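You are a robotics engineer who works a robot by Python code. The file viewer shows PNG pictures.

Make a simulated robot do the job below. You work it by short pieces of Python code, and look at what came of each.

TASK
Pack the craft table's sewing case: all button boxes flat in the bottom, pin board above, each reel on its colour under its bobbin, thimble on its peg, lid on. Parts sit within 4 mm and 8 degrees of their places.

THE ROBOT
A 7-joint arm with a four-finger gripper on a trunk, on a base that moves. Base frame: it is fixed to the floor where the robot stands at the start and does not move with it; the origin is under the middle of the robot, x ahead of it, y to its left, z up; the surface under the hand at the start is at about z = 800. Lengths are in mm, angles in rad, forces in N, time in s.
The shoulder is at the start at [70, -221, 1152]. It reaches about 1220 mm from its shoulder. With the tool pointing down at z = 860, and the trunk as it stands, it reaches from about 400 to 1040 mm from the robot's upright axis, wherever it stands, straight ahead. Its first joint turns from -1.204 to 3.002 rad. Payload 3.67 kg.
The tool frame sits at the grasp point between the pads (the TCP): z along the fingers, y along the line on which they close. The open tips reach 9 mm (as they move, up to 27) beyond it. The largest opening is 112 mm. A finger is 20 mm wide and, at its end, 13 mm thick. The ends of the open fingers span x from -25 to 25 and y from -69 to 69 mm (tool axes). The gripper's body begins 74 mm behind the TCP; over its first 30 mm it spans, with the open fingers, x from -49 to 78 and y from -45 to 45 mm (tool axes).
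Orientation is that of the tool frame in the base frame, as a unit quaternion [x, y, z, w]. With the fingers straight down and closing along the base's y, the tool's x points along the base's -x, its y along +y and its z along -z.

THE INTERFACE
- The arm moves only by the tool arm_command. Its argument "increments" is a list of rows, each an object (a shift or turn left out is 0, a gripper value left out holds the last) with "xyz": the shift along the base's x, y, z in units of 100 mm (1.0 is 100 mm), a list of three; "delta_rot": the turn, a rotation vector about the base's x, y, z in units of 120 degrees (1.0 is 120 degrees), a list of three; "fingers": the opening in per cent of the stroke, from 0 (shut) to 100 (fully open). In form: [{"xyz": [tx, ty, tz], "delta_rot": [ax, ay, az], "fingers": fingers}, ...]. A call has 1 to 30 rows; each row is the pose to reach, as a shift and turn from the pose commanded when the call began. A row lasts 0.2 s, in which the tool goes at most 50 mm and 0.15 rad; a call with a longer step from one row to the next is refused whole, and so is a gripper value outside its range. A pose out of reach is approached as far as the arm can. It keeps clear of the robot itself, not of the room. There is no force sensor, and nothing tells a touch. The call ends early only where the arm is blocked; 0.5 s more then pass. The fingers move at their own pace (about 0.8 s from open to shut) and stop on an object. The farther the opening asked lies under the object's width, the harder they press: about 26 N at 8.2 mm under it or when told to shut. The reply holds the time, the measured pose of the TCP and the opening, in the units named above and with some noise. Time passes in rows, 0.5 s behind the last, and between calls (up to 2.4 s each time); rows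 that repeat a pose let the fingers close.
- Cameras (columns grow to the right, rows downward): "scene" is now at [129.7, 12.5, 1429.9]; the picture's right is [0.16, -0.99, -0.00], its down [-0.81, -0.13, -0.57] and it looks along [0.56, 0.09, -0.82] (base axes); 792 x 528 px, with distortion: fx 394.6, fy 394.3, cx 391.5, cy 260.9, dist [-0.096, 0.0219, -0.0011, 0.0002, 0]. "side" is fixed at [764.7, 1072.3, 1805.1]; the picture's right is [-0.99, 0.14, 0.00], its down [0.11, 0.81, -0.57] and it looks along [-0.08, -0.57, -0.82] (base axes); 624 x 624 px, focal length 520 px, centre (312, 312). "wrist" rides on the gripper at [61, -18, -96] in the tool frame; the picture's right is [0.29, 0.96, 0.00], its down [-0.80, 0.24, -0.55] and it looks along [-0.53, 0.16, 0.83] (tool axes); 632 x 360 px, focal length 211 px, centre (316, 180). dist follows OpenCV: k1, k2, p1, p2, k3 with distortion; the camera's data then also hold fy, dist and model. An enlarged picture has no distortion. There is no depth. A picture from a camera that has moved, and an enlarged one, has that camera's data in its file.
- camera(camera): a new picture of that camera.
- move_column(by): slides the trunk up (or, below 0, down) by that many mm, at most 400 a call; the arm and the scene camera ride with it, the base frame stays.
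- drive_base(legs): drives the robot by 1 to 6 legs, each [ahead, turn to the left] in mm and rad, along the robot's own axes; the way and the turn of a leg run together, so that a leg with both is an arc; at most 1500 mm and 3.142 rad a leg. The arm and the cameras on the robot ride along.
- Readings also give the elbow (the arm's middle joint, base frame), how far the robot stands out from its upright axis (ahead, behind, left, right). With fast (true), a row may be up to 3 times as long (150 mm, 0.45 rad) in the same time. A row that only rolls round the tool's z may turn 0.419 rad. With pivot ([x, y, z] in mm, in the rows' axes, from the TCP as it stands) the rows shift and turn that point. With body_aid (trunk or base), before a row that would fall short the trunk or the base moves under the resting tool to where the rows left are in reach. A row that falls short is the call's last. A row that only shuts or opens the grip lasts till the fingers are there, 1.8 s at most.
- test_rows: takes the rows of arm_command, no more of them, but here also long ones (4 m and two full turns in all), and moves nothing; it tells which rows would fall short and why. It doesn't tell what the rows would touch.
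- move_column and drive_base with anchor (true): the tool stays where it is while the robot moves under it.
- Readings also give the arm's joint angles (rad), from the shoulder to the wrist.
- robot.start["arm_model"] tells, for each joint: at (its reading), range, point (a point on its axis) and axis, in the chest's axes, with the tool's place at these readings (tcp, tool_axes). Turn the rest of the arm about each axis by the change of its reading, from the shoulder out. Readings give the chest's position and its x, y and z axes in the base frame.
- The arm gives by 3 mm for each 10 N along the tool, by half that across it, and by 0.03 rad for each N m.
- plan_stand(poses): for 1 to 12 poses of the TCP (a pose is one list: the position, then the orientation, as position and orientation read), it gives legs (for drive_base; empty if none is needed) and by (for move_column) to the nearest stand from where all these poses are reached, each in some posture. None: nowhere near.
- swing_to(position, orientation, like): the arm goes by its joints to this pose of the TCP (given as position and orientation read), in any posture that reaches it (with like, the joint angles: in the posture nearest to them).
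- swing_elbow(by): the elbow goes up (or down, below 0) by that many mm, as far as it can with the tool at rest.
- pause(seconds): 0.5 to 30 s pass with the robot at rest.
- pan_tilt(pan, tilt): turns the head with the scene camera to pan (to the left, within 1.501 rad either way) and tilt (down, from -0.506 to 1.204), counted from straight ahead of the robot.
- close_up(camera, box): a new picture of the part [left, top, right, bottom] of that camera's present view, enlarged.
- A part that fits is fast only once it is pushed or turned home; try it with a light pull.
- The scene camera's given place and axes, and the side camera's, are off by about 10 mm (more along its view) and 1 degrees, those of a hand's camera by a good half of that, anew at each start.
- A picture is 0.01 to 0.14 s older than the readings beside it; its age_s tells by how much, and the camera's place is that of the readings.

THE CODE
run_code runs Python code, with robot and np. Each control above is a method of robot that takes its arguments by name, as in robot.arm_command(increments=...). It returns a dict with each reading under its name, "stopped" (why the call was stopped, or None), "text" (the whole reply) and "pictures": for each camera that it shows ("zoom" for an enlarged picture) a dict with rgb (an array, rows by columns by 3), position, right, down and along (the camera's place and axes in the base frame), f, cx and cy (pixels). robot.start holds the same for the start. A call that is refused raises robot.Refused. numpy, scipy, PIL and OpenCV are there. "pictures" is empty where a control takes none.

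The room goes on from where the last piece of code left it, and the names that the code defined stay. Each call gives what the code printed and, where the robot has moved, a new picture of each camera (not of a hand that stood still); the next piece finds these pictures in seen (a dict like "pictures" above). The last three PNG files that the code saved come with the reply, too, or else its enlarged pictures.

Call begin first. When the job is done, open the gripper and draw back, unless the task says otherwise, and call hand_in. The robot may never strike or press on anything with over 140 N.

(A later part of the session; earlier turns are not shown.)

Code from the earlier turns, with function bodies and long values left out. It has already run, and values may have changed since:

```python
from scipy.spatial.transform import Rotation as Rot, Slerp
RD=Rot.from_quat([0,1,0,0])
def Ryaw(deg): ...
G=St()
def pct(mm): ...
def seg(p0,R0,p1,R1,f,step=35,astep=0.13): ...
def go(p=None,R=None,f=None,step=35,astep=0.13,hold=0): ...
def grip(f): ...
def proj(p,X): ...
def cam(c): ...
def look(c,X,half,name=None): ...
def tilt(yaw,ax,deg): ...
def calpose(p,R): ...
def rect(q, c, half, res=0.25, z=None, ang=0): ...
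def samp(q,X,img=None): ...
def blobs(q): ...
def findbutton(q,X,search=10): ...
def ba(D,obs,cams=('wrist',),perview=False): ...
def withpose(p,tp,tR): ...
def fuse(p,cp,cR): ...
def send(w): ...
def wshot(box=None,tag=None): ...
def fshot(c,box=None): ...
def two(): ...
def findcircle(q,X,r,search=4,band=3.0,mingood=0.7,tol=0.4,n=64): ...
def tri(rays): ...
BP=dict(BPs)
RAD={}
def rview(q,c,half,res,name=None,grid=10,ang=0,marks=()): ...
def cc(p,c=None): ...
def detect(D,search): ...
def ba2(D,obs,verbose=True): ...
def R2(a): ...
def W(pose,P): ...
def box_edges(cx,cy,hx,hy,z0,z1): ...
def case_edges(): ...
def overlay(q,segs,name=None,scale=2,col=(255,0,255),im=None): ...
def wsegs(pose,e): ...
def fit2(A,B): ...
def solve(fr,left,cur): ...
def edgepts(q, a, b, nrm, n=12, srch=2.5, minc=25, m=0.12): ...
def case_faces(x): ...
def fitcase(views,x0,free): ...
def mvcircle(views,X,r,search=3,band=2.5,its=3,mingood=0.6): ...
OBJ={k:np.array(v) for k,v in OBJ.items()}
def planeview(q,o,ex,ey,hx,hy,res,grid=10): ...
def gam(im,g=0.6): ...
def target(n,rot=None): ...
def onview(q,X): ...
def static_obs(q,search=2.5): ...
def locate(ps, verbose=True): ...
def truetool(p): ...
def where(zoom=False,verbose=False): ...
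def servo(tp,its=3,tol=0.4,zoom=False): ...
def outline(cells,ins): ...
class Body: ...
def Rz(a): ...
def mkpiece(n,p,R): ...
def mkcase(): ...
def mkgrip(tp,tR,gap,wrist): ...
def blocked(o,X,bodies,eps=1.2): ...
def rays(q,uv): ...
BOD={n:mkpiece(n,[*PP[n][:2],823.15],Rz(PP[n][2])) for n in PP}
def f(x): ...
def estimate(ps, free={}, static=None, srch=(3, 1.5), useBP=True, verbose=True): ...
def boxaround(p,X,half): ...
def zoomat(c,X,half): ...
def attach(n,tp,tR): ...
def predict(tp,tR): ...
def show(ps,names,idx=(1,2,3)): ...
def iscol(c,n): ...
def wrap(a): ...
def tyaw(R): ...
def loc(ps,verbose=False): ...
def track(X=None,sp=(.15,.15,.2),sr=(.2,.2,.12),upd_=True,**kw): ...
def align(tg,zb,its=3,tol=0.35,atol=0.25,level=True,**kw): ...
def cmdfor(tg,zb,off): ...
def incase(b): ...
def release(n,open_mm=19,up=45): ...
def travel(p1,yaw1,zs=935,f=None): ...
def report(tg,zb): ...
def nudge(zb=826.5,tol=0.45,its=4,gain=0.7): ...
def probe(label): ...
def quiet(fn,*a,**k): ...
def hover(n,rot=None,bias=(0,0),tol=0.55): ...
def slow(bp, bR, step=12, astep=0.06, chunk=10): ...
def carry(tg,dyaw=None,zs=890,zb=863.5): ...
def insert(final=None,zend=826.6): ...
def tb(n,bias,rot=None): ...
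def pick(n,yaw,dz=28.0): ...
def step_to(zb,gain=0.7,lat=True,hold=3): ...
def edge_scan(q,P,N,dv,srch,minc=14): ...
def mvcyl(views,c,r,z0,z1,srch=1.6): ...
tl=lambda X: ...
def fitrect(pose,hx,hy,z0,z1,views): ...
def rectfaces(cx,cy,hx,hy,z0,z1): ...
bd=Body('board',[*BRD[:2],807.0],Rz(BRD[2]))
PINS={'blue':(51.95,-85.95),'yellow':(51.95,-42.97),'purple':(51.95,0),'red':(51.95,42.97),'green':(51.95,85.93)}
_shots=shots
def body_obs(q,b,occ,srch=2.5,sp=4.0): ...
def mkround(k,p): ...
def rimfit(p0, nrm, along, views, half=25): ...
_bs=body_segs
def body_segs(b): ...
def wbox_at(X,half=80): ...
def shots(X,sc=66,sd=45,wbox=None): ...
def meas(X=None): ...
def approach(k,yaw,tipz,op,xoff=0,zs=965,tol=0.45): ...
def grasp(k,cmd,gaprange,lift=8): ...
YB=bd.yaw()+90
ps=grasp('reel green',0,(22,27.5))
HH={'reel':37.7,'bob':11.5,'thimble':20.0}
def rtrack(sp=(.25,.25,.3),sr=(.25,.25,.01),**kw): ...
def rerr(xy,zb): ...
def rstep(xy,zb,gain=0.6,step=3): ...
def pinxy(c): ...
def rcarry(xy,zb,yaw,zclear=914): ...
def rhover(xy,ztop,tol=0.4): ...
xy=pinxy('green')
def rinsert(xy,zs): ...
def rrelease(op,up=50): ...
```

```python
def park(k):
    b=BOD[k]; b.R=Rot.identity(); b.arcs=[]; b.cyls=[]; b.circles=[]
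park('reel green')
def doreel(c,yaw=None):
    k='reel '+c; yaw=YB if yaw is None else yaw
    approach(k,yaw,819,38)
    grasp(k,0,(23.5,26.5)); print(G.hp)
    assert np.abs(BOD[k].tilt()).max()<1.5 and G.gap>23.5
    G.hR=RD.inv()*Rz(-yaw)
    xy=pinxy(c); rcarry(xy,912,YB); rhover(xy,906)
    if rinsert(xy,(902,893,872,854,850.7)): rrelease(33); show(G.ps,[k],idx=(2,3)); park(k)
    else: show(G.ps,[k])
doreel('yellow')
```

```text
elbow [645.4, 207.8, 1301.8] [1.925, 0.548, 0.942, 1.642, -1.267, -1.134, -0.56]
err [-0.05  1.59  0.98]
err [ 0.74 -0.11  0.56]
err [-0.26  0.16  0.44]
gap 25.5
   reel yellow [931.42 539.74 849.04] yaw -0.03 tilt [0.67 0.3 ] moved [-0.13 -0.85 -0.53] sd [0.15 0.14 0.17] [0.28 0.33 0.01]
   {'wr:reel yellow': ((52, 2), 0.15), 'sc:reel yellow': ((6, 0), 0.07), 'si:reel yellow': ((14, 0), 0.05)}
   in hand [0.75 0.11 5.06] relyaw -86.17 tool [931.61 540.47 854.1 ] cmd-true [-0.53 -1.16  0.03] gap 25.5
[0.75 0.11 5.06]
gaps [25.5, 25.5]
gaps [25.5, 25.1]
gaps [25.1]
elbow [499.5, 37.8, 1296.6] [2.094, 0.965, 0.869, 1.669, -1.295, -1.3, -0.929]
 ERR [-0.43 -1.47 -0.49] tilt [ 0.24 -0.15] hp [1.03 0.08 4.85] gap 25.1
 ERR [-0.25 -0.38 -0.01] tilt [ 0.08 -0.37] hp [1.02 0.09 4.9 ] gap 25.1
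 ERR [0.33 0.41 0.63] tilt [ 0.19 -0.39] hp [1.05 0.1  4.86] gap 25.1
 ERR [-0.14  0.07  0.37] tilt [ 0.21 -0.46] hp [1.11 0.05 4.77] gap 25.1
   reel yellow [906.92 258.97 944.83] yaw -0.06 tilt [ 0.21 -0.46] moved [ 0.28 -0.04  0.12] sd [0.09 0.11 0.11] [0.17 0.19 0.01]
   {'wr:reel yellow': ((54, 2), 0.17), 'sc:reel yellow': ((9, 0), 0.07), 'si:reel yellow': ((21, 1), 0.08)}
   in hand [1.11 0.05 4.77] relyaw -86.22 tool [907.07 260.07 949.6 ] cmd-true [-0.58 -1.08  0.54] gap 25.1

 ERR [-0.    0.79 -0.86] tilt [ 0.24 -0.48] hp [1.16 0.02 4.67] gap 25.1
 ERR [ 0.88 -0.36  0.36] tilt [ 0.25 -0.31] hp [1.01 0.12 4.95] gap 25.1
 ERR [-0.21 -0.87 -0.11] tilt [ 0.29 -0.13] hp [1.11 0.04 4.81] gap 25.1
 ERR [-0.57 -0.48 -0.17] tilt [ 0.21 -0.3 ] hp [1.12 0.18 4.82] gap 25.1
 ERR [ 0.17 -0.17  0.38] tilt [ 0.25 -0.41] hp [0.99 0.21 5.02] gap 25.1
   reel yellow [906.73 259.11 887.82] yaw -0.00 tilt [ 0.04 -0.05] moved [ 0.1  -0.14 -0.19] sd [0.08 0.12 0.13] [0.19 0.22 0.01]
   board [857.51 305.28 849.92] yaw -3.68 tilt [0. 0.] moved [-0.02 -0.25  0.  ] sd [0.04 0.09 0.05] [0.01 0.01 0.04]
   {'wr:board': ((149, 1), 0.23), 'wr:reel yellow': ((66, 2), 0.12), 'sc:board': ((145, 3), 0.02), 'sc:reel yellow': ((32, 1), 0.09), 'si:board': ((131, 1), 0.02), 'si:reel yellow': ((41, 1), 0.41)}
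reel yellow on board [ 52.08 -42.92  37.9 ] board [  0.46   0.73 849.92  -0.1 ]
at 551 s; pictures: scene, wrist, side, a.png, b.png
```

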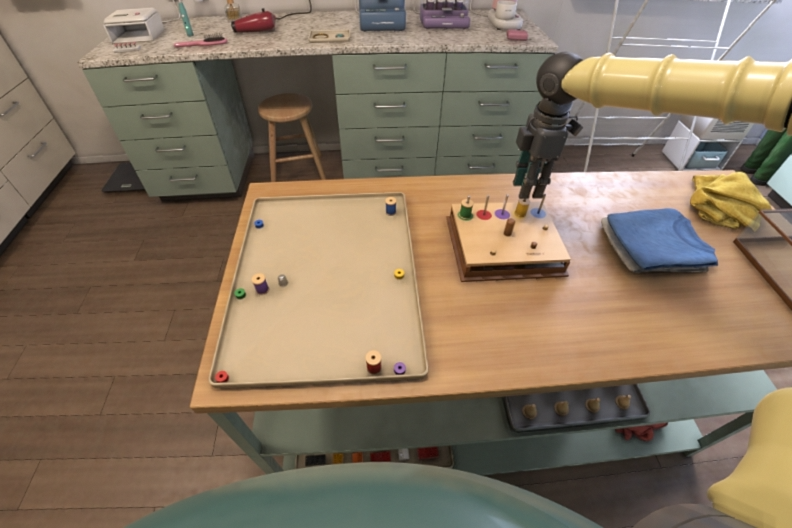

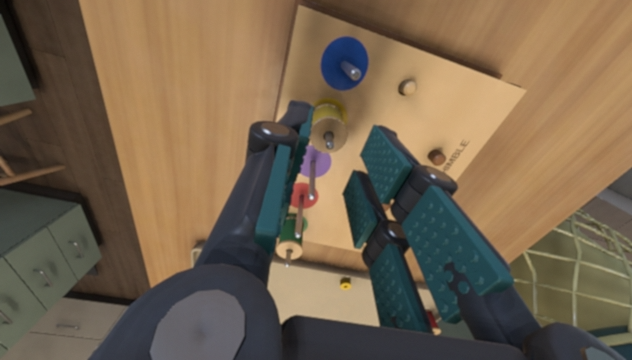

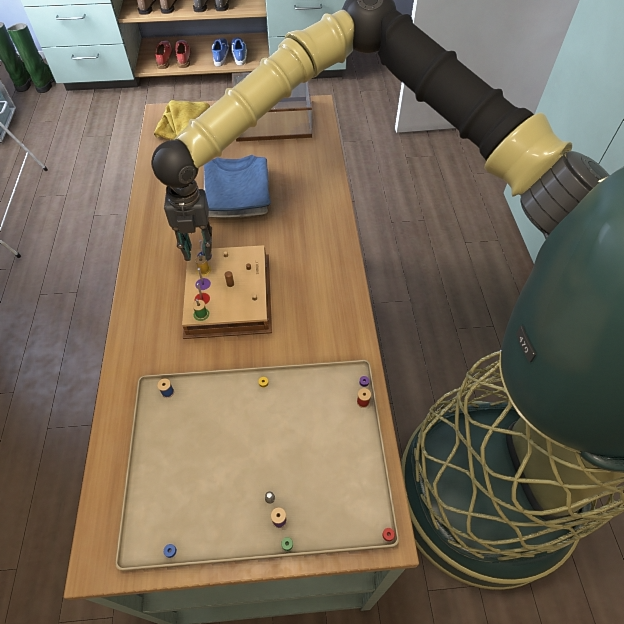

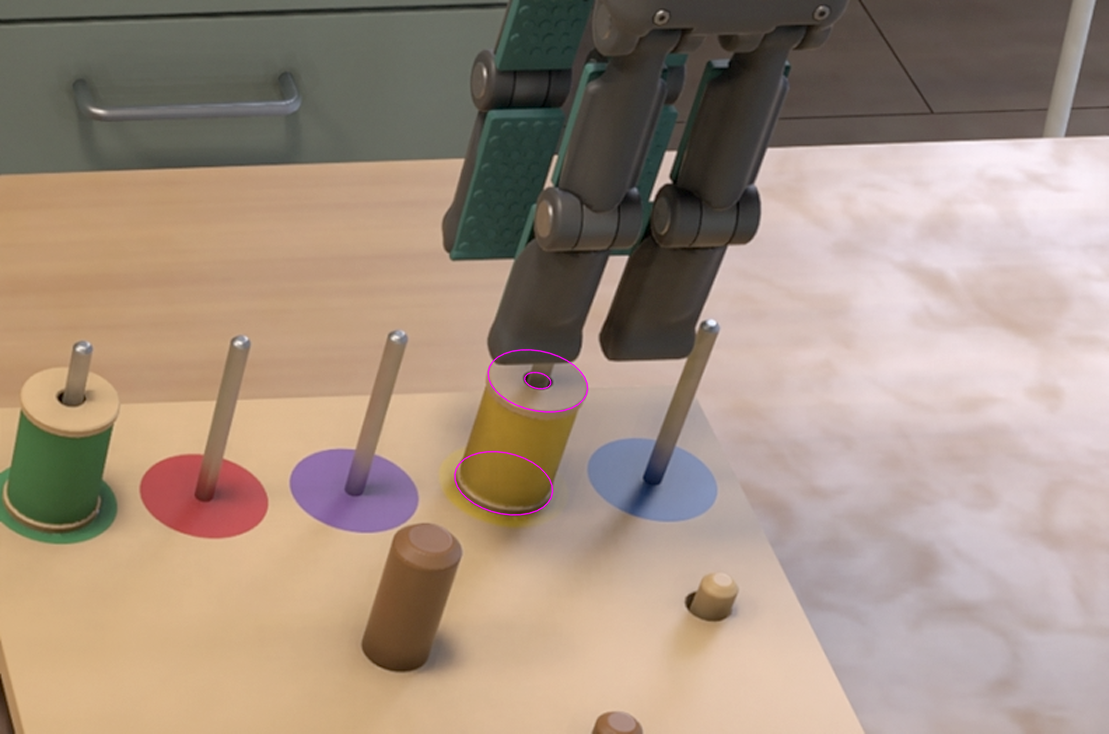

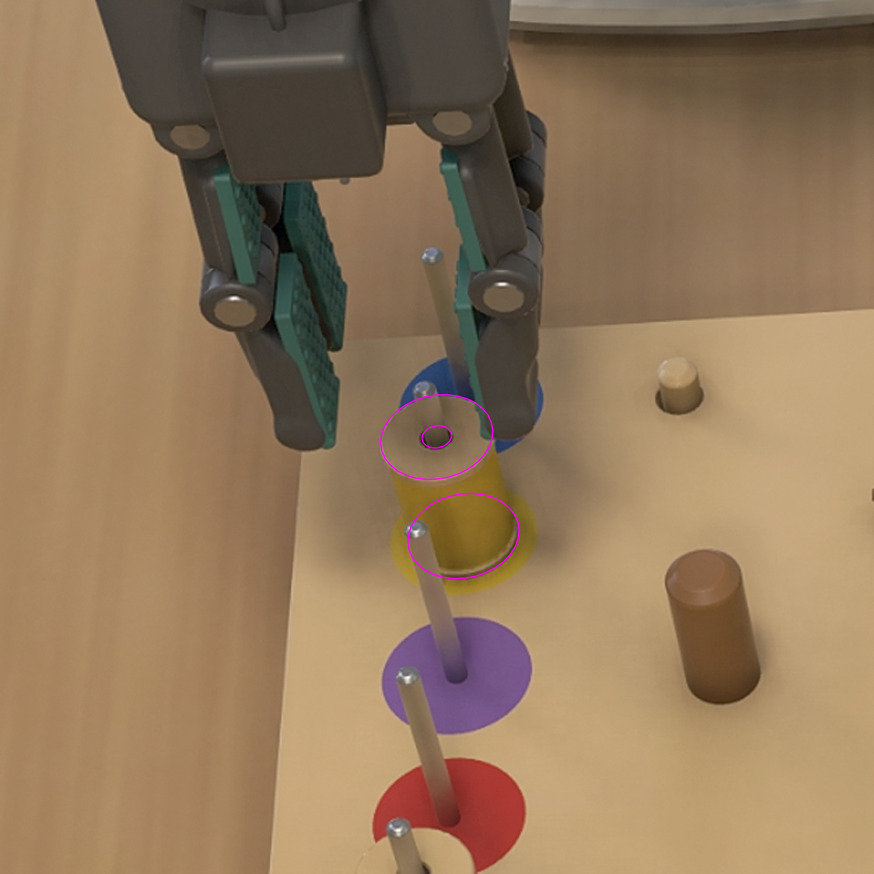

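```python
doreel('blue')
```

```text
elbow [671.2, 243.9, 1282.1] [1.876, 0.473, 0.962, 1.449, -1.22, -1.161, -0.67]
err [-0.49  0.63 -0.65]
err [-1.58  0.18  1.01]
err [-0.14  0.18 -0.22]
gap 25.0
   reel blue [996.75 549.42 849.09] yaw 0.02 tilt [-0.33  0.51] moved [0.03 0.44 0.28] sd [0.19 0.24 0.27] [0.32 0.35 0.01]
   {'wr:reel blue': ((43, 2), 0.1), 'sc:reel blue': ((8, 0), 0.03), 'si:reel blue': ((7, 0), 0.16)}
   in hand [-0.88  0.36  5.07] relyaw -86.14 tool [997.04 548.51 854.16] cmd-true [-0.37 -0.99  0.06] gap 25.0
[-0.88  0.36  5.07]
gaps [25.0, 25.0]
gaps [25.0, 25.0]
gaps [25.0]
elbow [477.6, 22.4, 1288.7] [2.114, 1.019, 0.85, 1.644, -1.307, -1.311, -0.998]
 ERR [-0.25 -0.4  -1.42] tilt [-0.4  -0.31] hp [-0.62  0.32  4.88] gap 25.0
 ERR [-0.33 -0.21  0.52] tilt [-0.47 -0.54] hp [-0.51  0.25  4.73] gap 25.0
   reel blue [903.86 216.02 944.68] yaw -0.07 tilt [-0.47 -0.54] moved [ 0.14 -0.2   0.4 ] sd [0.1  0.12 0.12] [0.2  0.2  0.01]
   {'wr:reel blue': ((41, 2), 0.15), 'sc:reel blue': ((8, 0), 0.05), 'si:reel blue': ((17, 1), 0.09)}
   in hand [-0.51  0.25  4.73] relyaw -86.24 tool [904.07 215.5  949.41] cmd-true [-0.11 -0.51 -0.56] gap 25.0

 ERR [ 0.52  0.53 -0.77] tilt [-0.59 -0.52] hp [-0.27  0.14  4.38] gap 25.0
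 ERR [-0.17 -0.3   1.16] tilt [-0.6  -0.24] hp [-0.25  0.17  4.44] gap 25.0
 ERR [-0.07 -0.58 -0.81] tilt [-0.45 -0.17] hp [-0.34  0.25  4.65] gap 25.0
 ERR [-0.82  0.42  1.69] tilt [-0.53 -0.05] hp [-0.3   0.3   4.39] gap 25.0
CAUGHT?    reel blue [904.31 215.73 890.01] yaw -0.12 tilt [-0.53 -0.05] moved [ 0.14 -0.05  0.26] sd [0.11 0.12 0.13] [0.18 0.2  0.01]
   {'wr:reel blue': ((42, 2), 0.18), 'sc:reel blue': ((5, 0), 0.07), 'si:reel blue': ((7, 0), 0.07)}
   in hand [-0.3   0.3   4.39] relyaw -86.24 tool [904.59 215.4  894.4 ] cmd-true [-0.65 -0.69  1.05] gap 25.0
at 590 s; pictures: scene, wrist, side, a.png, b.png, c.png
```

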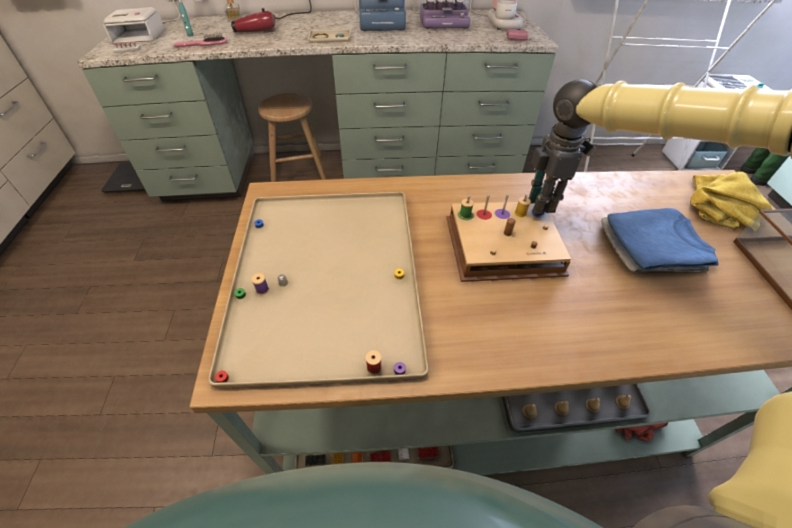

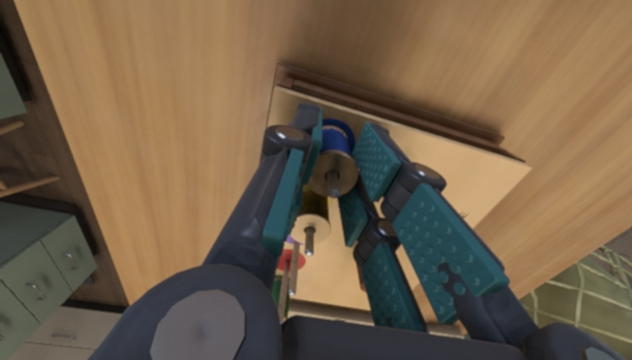

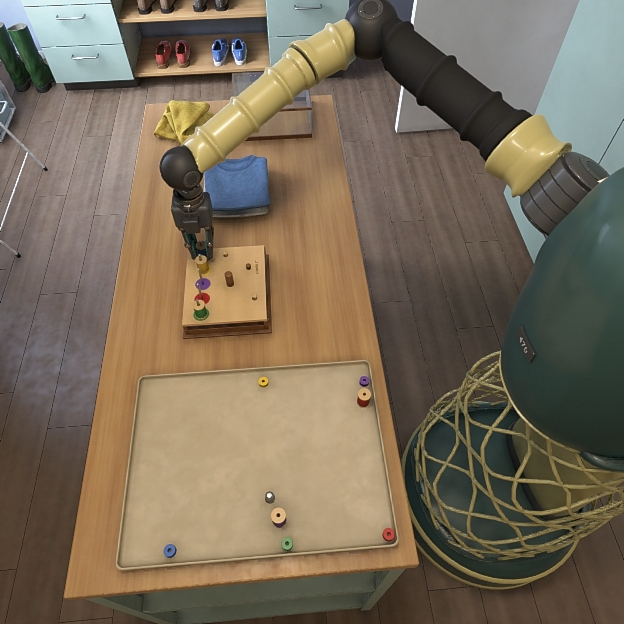

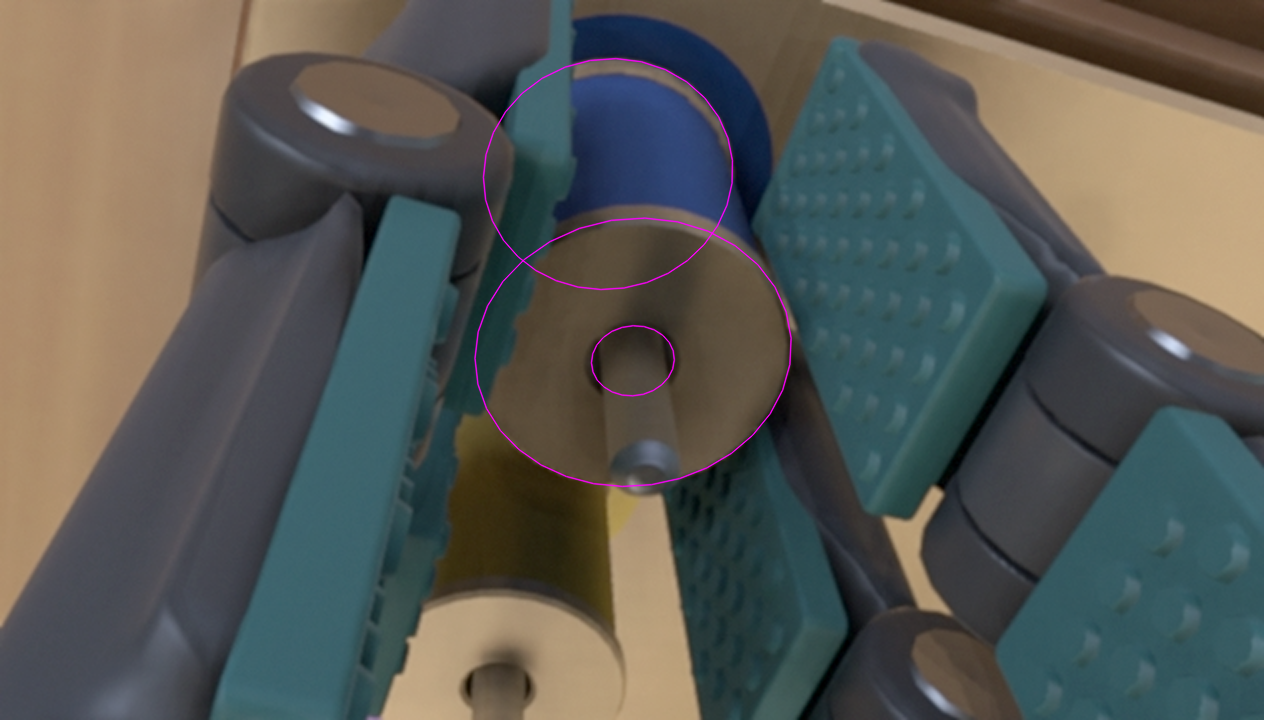

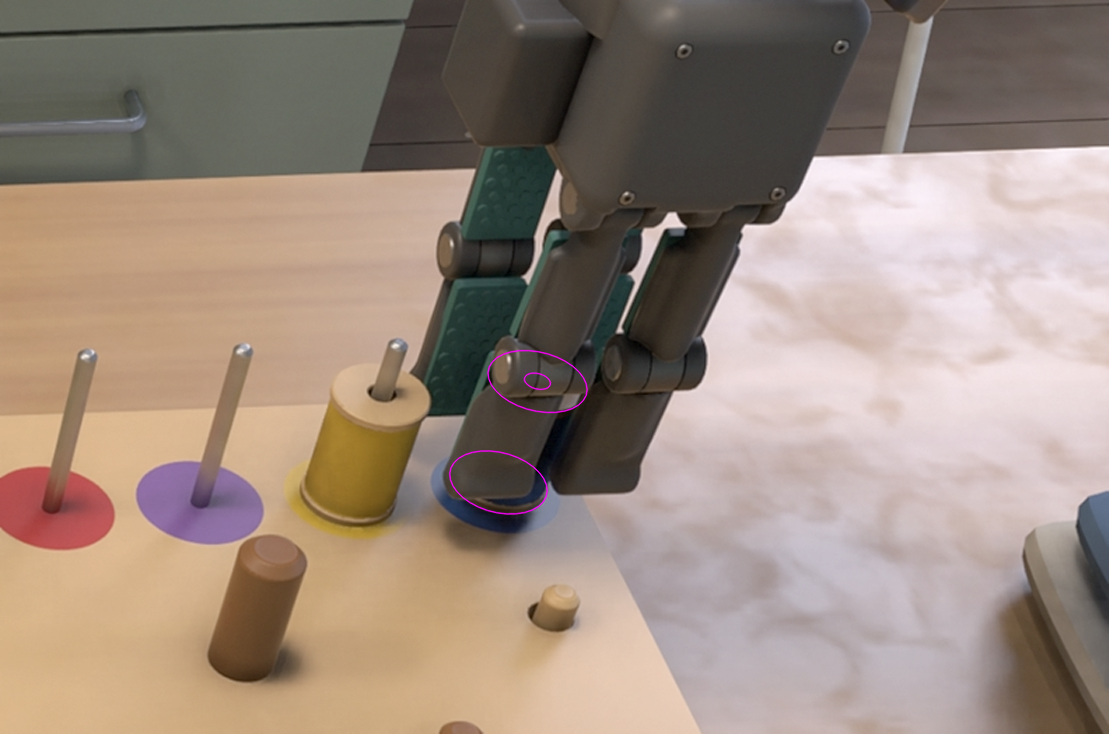

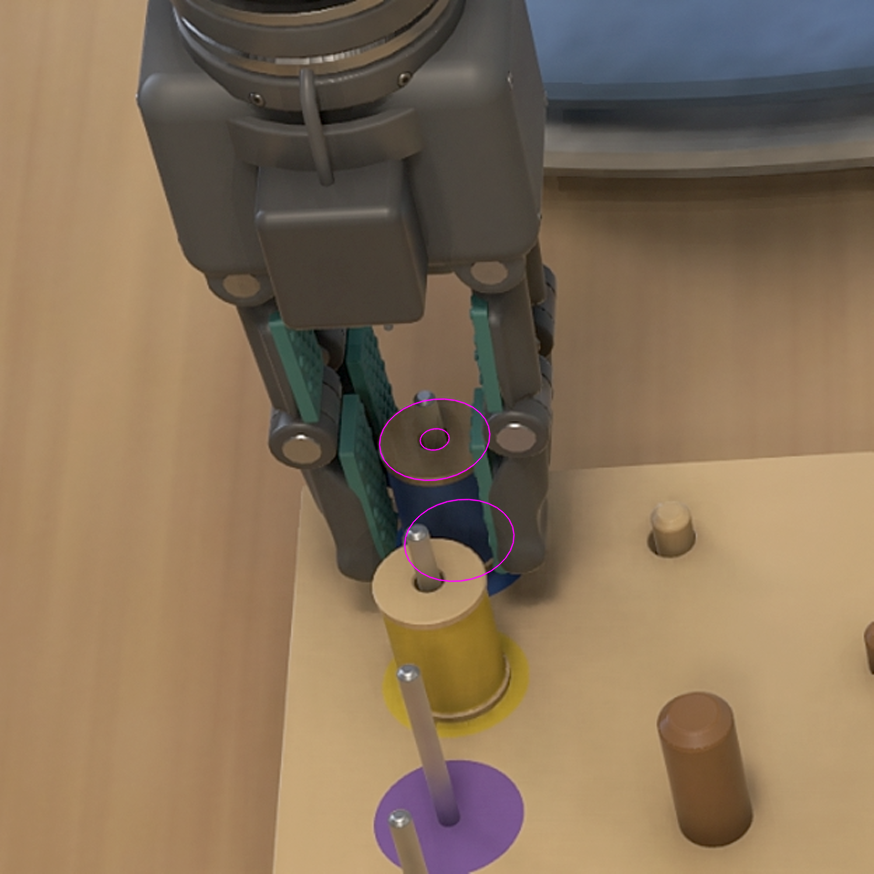

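```python
def rinsert(xy,zs):
    hz=G.hp[2]
    for zb in zs:
        e=rstep(xy,zb,0.5)
        if e[2]<-1.9 or abs(G.hp[2]-hz)>1.3 or np.abs(BOD[G.held].tilt()).max()>1.5: print('CAUGHT?',G.log); return False
    return True
xy=pinxy('blue')
assert rinsert(xy,(850.7,)); rrelease(33); park('reel blue')
doreel('red')
```

```text
ERR [ 0.42  0.42 -0.39] tilt [-0.48 -0.05] hp [-0.29  0.18  4.32] gap 25.0
   reel blue [901.3  215.4  888.16] yaw -0.00 tilt [-0.08  0.34] moved [-1.8  -0.33 -0.63] sd [0.08 0.13 0.14] [0.2  0.24 0.01]
   board [856.18 304.85 849.92] yaw -4.06 tilt [0. 0.] moved [-1.33 -0.43 -0.01] sd [0.05 0.1  0.05] [0.01 0.01 0.04]
   {'wr:board': ((124, 0), 0.15), 'wr:reel blue': ((68, 2), 0.15), 'sc:board': ((121, 1), 0.08), 'sc:reel blue': ((41, 1), 0.2), 'si:board': ((128, 0), 0.06), 'si:reel blue': ((35, 1), 0.21)}
reel blue on board [ 51.34 -86.04  38.24] board [ -0.84   0.22 849.92  -0.47]
elbow [634.1, 219.5, 1353.1] [2.047, 0.52, 0.942, 2.409, -1.555, -1.021, 0.264]
err [-1.34  0.52  0.07]
err [-0.15  0.22  0.5 ]
gap 24.5
   reel red [590.59 629.61 850.25] yaw 0.01 tilt [-0.32  0.76] moved [-0.1   0.02  0.53] sd [0.14 0.17 0.2 ] [0.3  0.34 0.01]
   {'wr:reel red': ((45, 2), 0.08), 'sc:reel red': ((3, 0), 0.8), 'si:reel red': ((7, 0), 0.01)}
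   in hand [-0.19  0.19  4.07] relyaw -86.13 tool [590.76 629.4  854.33] cmd-true [ 0.06 -0.42 -0.49] gap 24.5
[-0.19  0.19  4.07]
gaps [24.5, 24.5]
gaps [24.5, 24.5, 24.5]
gaps [24.5]
elbow [536.1, 70.6, 1309.4] [2.066, 0.867, 0.902, 1.707, -1.286, -1.269, -0.799]
 ERR [-0.3  -0.11 -0.25] tilt [-0.19  0.13] hp [0.05 0.22 4.01] gap 24.5
 ERR [0.3  0.69 0.07] tilt [-0.35  0.38] hp [0.09 0.17 3.97] gap 24.5
 ERR [ 0.57  0.51 -0.07] tilt [-0.4   0.45] hp [0.11 0.18 3.89] gap 24.5
 ERR [-0.79 -1.07  0.45] tilt [-0.39  0.52] hp [0.04 0.22 4.01] gap 24.5
 ERR [-0.22 -0.01 -0.41] tilt [-0.39  0.57] hp [0.03 0.21 4.  ] gap 24.5
   reel red [911.   344.43 945.61] yaw -0.03 tilt [-0.39  0.57] moved [0.05 0.02 0.04] sd [0.09 0.11 0.11] [0.17 0.19 0.01]
   {'wr:reel red': ((45, 2), 0.22), 'sc:reel red': ((7, 0), 0.08), 'si:reel red': ((22, 1), 0.06)}
   in hand [0.03 0.21 4.  ] relyaw -86.28 tool [911.21 344.46 949.61] cmd-true [-0.11 -0.49 -0.31] gap 24.5

 ERR [-0.11 -0.81  0.45] tilt [-0.46  0.65] hp [0.02 0.22 4.  ] gap 24.5
 ERR [-0.95  0.22 -0.32] tilt [-0.42  0.7 ] hp [0.06 0.21 3.95] gap 24.5
 ERR [ 0.41  0.02 -0.43] tilt [-0.39  0.61] hp [0.17 0.21 3.81] gap 24.5
 ERR [1.01 0.27 0.68] tilt [-0.43  0.69] hp [-0.08  0.5   4.27] gap 24.5
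 ERR [-0.56 -0.46 -0.14] tilt [-0.42  0.87] hp [-0.15  0.42  3.88] gap 24.5
   reel red [911.31 344.55 888.16] yaw -0.00 tilt [-0.92  0.21] moved [-0.01 -0.53 -0.37] sd [0.08 0.11 0.14] [0.19 0.25 0.01]
   board [855.61 305.1  849.91] yaw -3.84 tilt [0.01 0.  ] moved [-0.56  0.24 -0.01] sd [0.06 0.09 0.05] [0.01 0.01 0.05]
   {'wr:board': ((132, 1), 0.18), 'wr:reel red': ((68, 2), 0.22), 'sc:board': ((123, 1), 0.1), 'sc:reel red': ((41, 1), 0.42), 'si:board': ((109, 0), 0.09), 'si:reel red': ((28, 1), 0.35)}
reel red on board [52.93 43.1  38.26] board [ -1.42   0.43 849.91  -0.26]
at 642 s; pictures: scene, wrist, side, a.png, b.png
```

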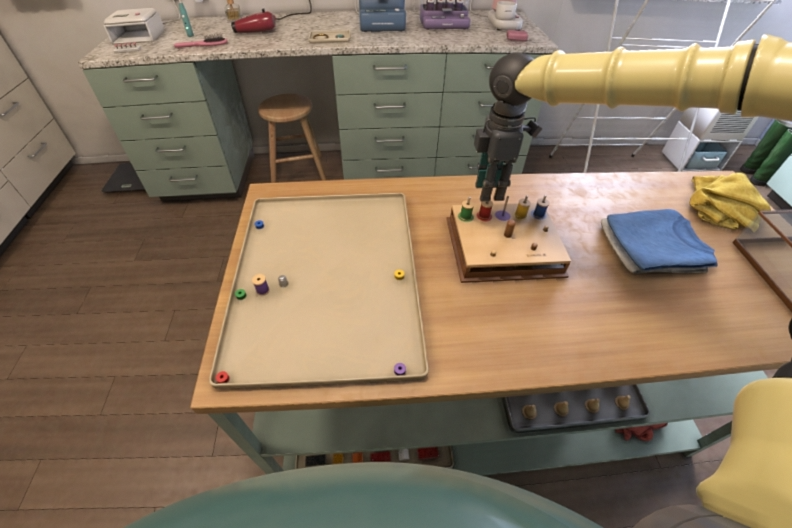

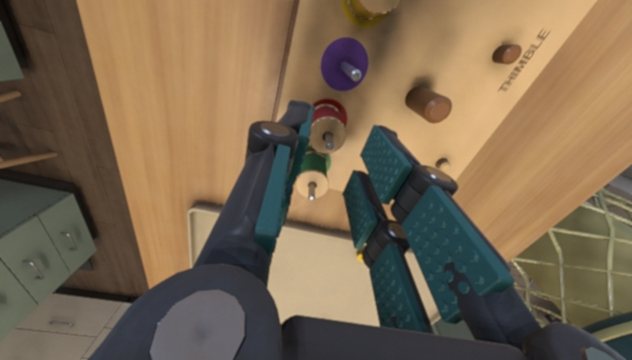

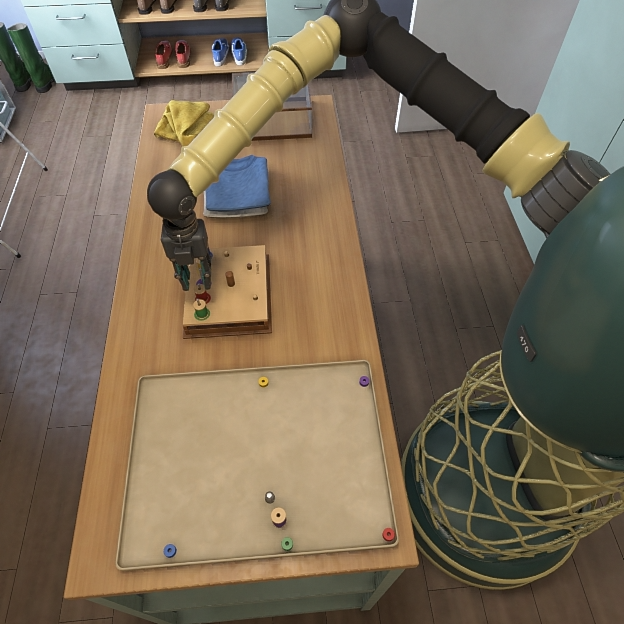

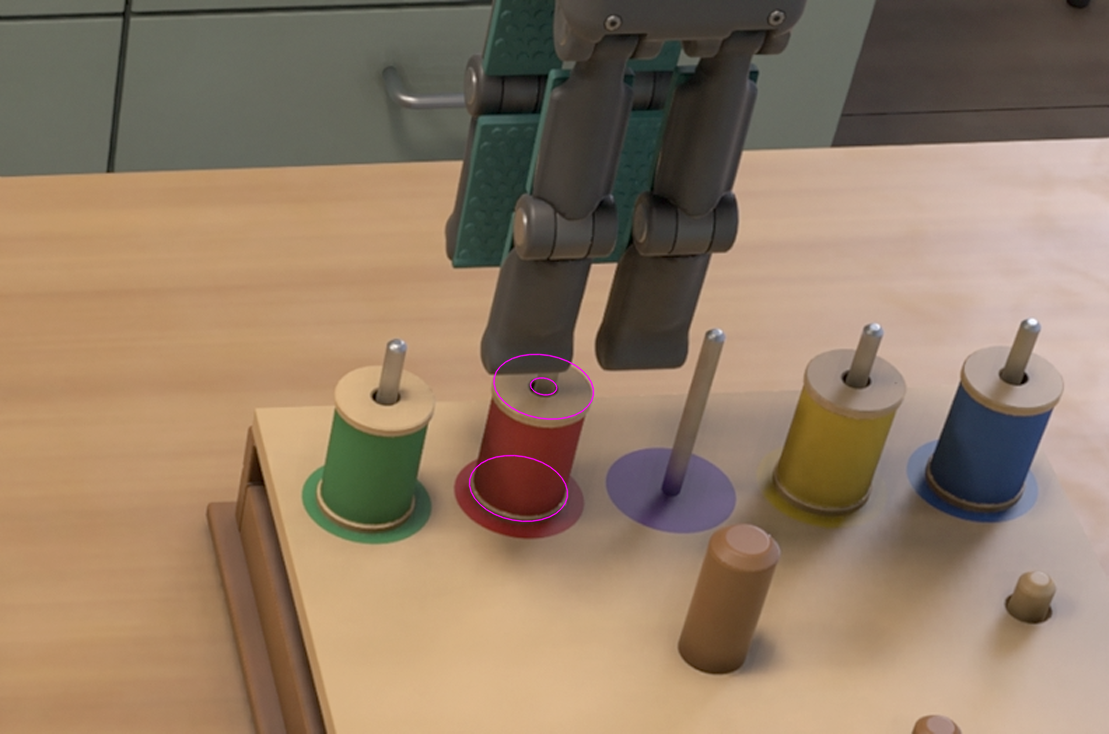

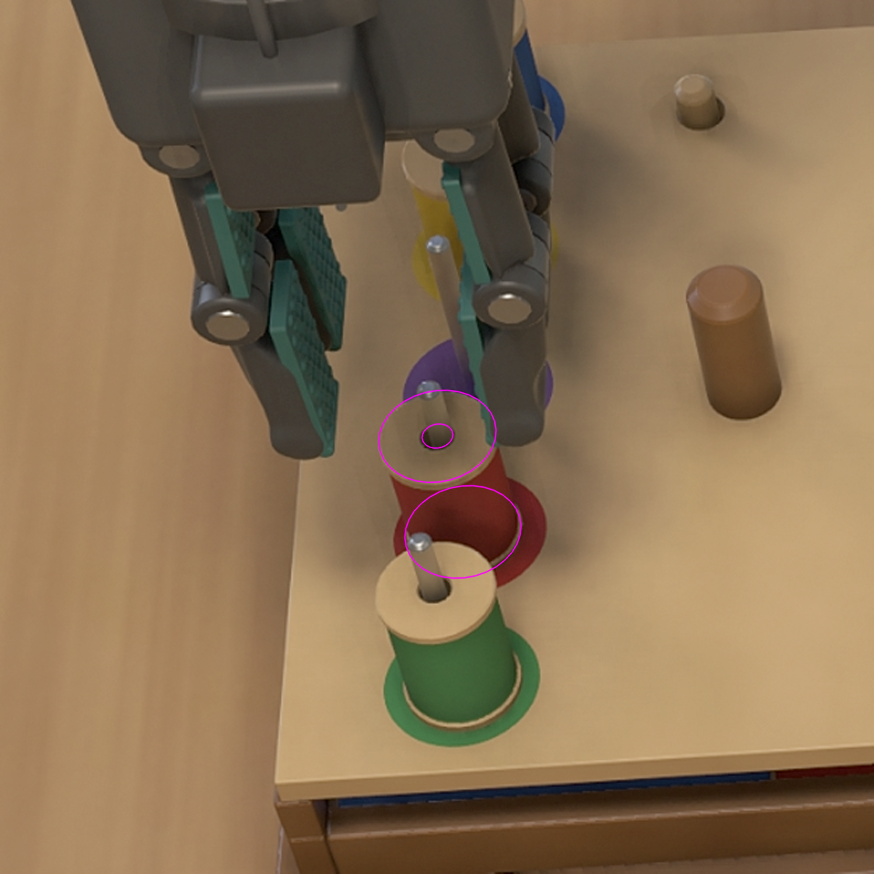

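```python
th=Body('thimble',OBJ['thimble'],Rot.identity()); th.solids=[((0,0,-10),(8,8,10))]; BOD['thimble']=th
doreel('purple')
```

```text
elbow [699.4, 422.9, 1326.0] [1.927, 0.119, 1.045, 1.723, -1.25, -1.07, -0.065]
err [ 0.23  0.26 -0.78]
err [-0.29  0.81 -0.21]
err [-0.33  0.37  0.  ]
gap 25.3
   reel purple [789.7  839.65 849.92] yaw -0.00 tilt [0.65 0.45] moved [-0.1  -0.73  0.42] sd [0.14 0.19 0.23] [0.29 0.32 0.01]
   {'wr:reel purple': ((47, 2), 0.1), 'sc:reel purple': ((3, 0), 0.07)}
   in hand [0.41 0.07 4.55] relyaw -86.23 tool [789.8  840.06 854.47] cmd-true [-0.23 -0.23 -0.56] gap 25.3
[0.41 0.07 4.55]
gaps [25.3, 25.3]
gaps [25.3, 25.3, 25.3]
gaps [25.3]
elbow [516.4, 53.9, 1306.0] [2.086, 0.92, 0.881, 1.695, -1.292, -1.283, -0.862]
 ERR [-0.58 -0.54 -0.78] tilt [ 0.24 -0.1 ] hp [0.55 0.1  4.54] gap 25.3
 ERR [ 0.01 -0.54  0.62] tilt [ 0.26 -0.11] hp [0.67 0.04 4.38] gap 25.3
 ERR [0.48 0.12 0.64] tilt [ 0.27 -0.13] hp [0.62 0.03 4.44] gap 25.3
 ERR [-0.37 -0.56 -0.61] tilt [ 0.25 -0.17] hp [0.69 0.02 4.37] gap 25.3
 ERR [-0.09  0.05 -0.31] tilt [ 0.31 -0.13] hp [0.67 0.01 4.36] gap 25.3
   reel purple [907.74 301.48 945.51] yaw -0.03 tilt [ 0.31 -0.13] moved [ 0.06  0.02 -0.03] sd [0.09 0.1  0.11] [0.17 0.18 0.01]
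   {'wr:reel purple': ((45, 2), 0.16), 'sc:reel purple': ((7, 0), 0.01), 'si:reel purple': ((21, 1), 0.0)}
   in hand [0.67 0.01 4.36] relyaw -86.21 tool [907.81 302.15 949.87] cmd-true [-0.61 -1.11 -0.51] gap 25.3

 ERR [0.37 0.12 0.21] tilt [ 0.33 -0.13] hp [0.65 0.03 4.42] gap 25.3
 ERR [-0.87 -0.11  0.82] tilt [0.39 0.01] hp [0.65 0.06 4.44] gap 25.3
 ERR [ 0.23 -0.72  0.25] tilt [ 0.39 -0.02] hp [0.69 0.06 4.44] gap 25.3
 ERR [ 0.52  0.31 -0.53] tilt [ 0.46 -0.11] hp [0.72 0.07 4.4 ] gap 25.3
 ERR [ 0.33 -0.03  0.13] tilt [ 0.49 -0.23] hp [0.84 0.06 4.17] gap 25.3
   reel purple [907.06 301.61 888.35] yaw -0.00 tilt [-0.53  0.37] moved [-0.38  0.11  0.08] sd [0.08 0.13 0.16] [0.21 0.25 0.01]
   board [855.57 305.18 849.91] yaw -3.80 tilt [0.01 0.  ] moved [-0.05  0.08  0.  ] sd [0.05 0.11 0.05] [0.01 0.01 0.05]
   {'wr:board': ((89, 0), 0.12), 'wr:reel purple': ((63, 2), 0.16), 'sc:board': ((127, 0), 0.12), 'sc:reel purple': ((37, 1), 0.34), 'si:board': ((100, 0), 0.1), 'si:reel purple': ((32, 1), 0.25)}
reel purple on board [51.61 -0.16 38.44] board [ -1.47   0.51 849.91  -0.21]
at 689 s; pictures: scene, wrist, side, a.png, b.png
```

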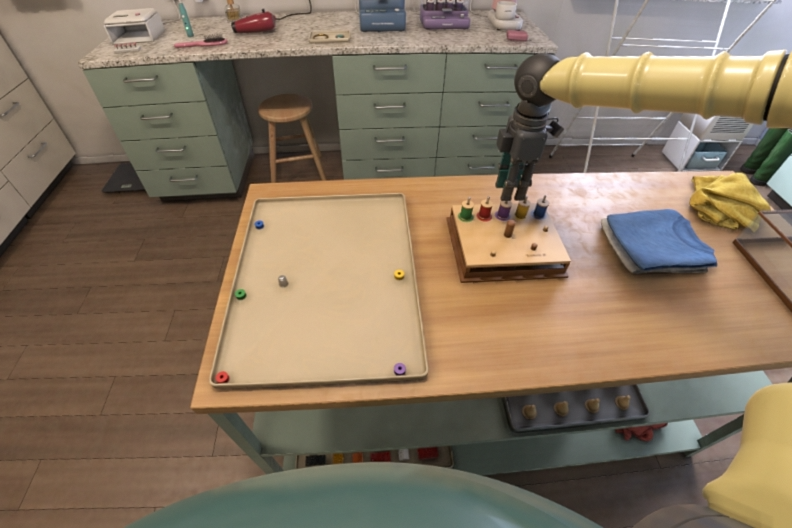

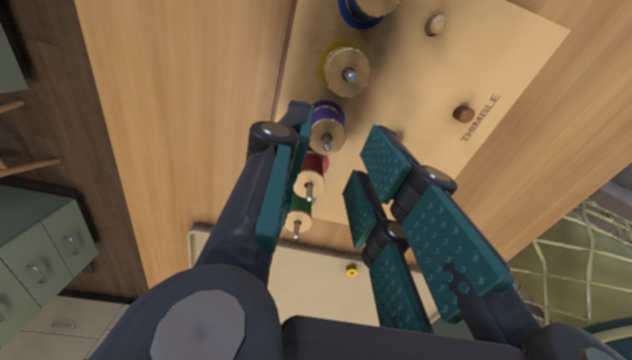

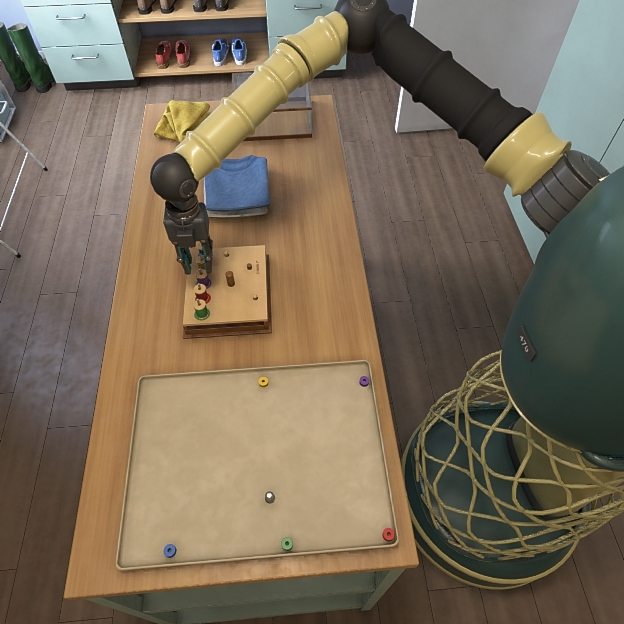

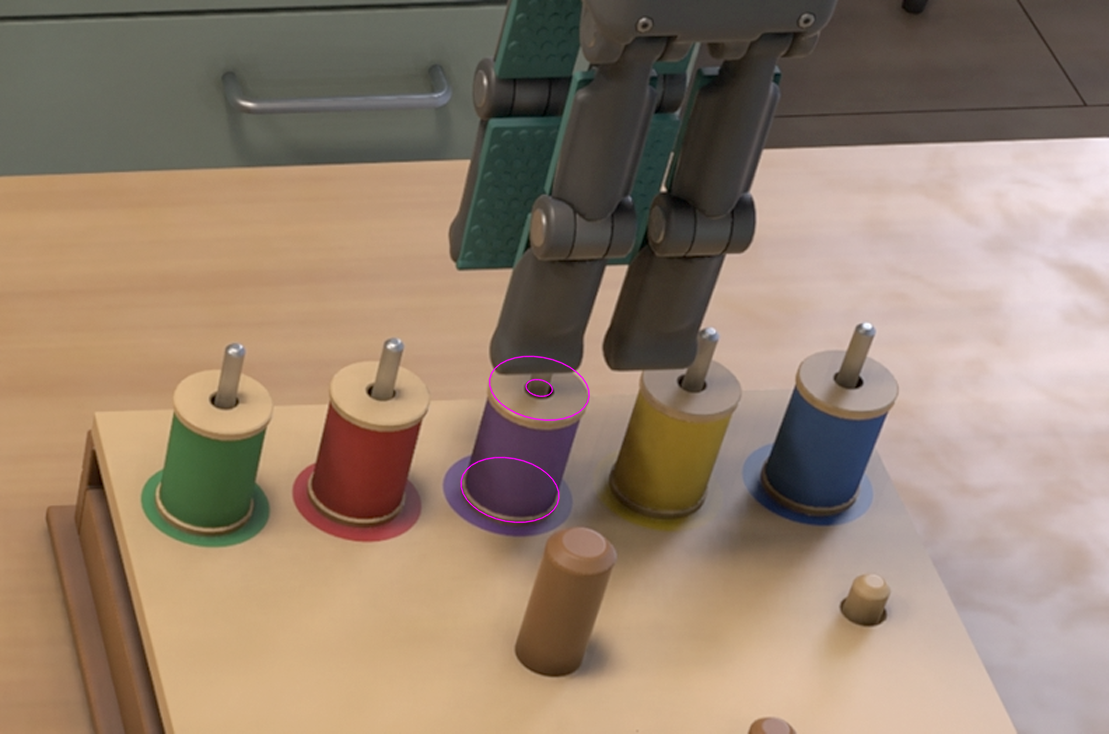

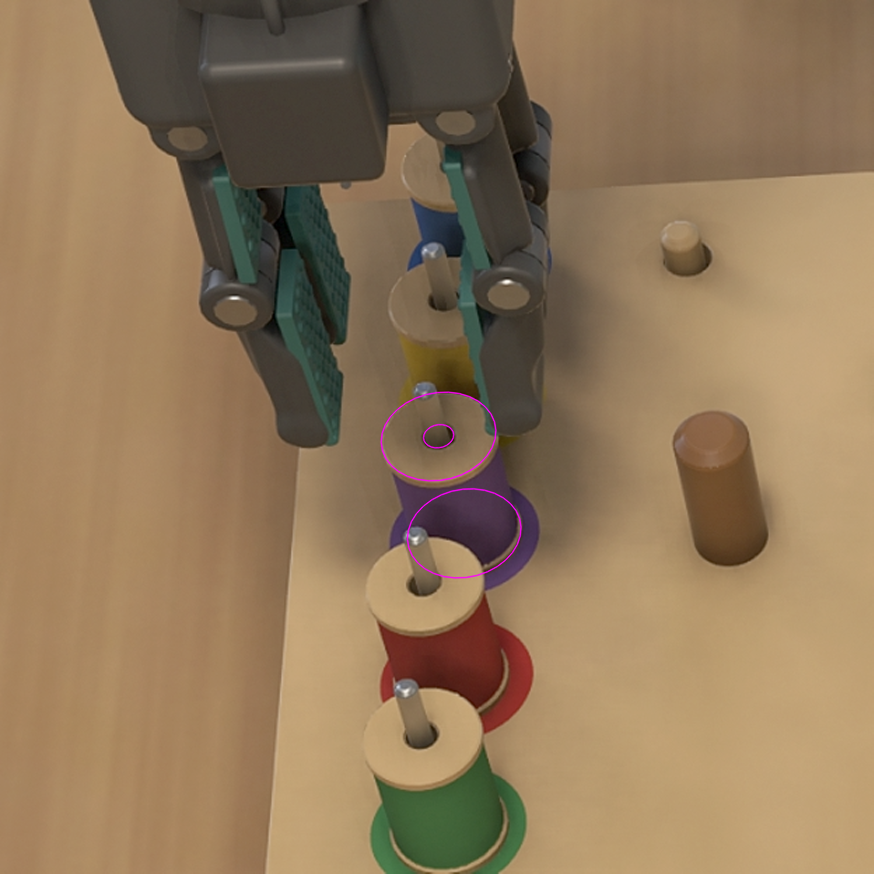

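```python
bd.R=Rz(bd.yaw()); bd.circles=[]
bd.cyls=[(np.array(v),2.6,41,53) for v in PINS.values()]+[(np.array([-11.96,4.9]),8.87,6,35),(np.array([-54.93,-40.0]),5.92,2,10)]
def remeasure():
    ps=[wshot(),zoomat('scene',[857,305,850],80),zoomat('side',[857,305,850],55),zoomat('scene',[750,600,815],150)]
    estimate(ps,{'board':((1,1,.05),(.01,.01,.5)),'plate':((1,1,.05),(.01,.01,.5))}); return ps
k='bob yellow'
approach(k,YB,806.5,30)
ps=remeasure(); print(incase(bd),incase(BOD['plate']))
ps=grasp(k,0,(16.5,21)); show(ps,[k])
```

```text
elbow [622.8, 173.9, 1313.3] [1.972, 0.623, 0.897, 1.993, -1.422, -1.058, -0.271]
err [1.14 0.47 0.06]
err [ 0.5  -0.12  0.35]
err [ 0.41  0.52 -0.39]
err [ 0.28  0.92 -0.1 ]
err [-0.24 -0.47  0.57]
err [-0.31 -0.46  0.45]
   board [855.69 304.88 849.92] yaw -3.79 tilt [-0.  0.] moved [ 0.12 -0.3   0.01] sd [0.05 0.1  0.05] [0.01 0.01 0.03]
   plate [856.38 304.16  -0.01] yaw -3.79 tilt [-0. -0.] moved [-0.63 -0.42 -0.01] sd [0.2  0.2  0.05] [0.01 0.01 0.08]
   {'sc:board': ((360, 0), 0.09), 'sc:plate': ((122, 0), 0.11), 'si:board': ((127, 0), 0.02), 'si:plate': ((3, 0), 0.04)}
[ -1.33   0.21 849.92  -0.21] [-0.6  -0.46 -0.01 -0.21]
gap 17.8
   bob yellow [794.12 555.9  823.33] yaw -0.03 tilt [-0.03 -0.49] moved [ 0.02  0.7  -0.49] sd [0.24 0.24 0.34] [1.45 1.45 0.01]
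   {'wr:bob yellow': ((2, 0), 0.18), 'sc:bob yellow': ((1, 0), 0.05), 'si:bob yellow': ((9, 0), 0.01)}
   in hand [-0.18 -0.08 18.82] relyaw -86.26 tool [794.07 555.71 842.15] cmd-true [-0.64  0.02 -0.28] gap 17.8
at 705 s; pictures: scene, wrist, side, a.png, b.png, c.png
```

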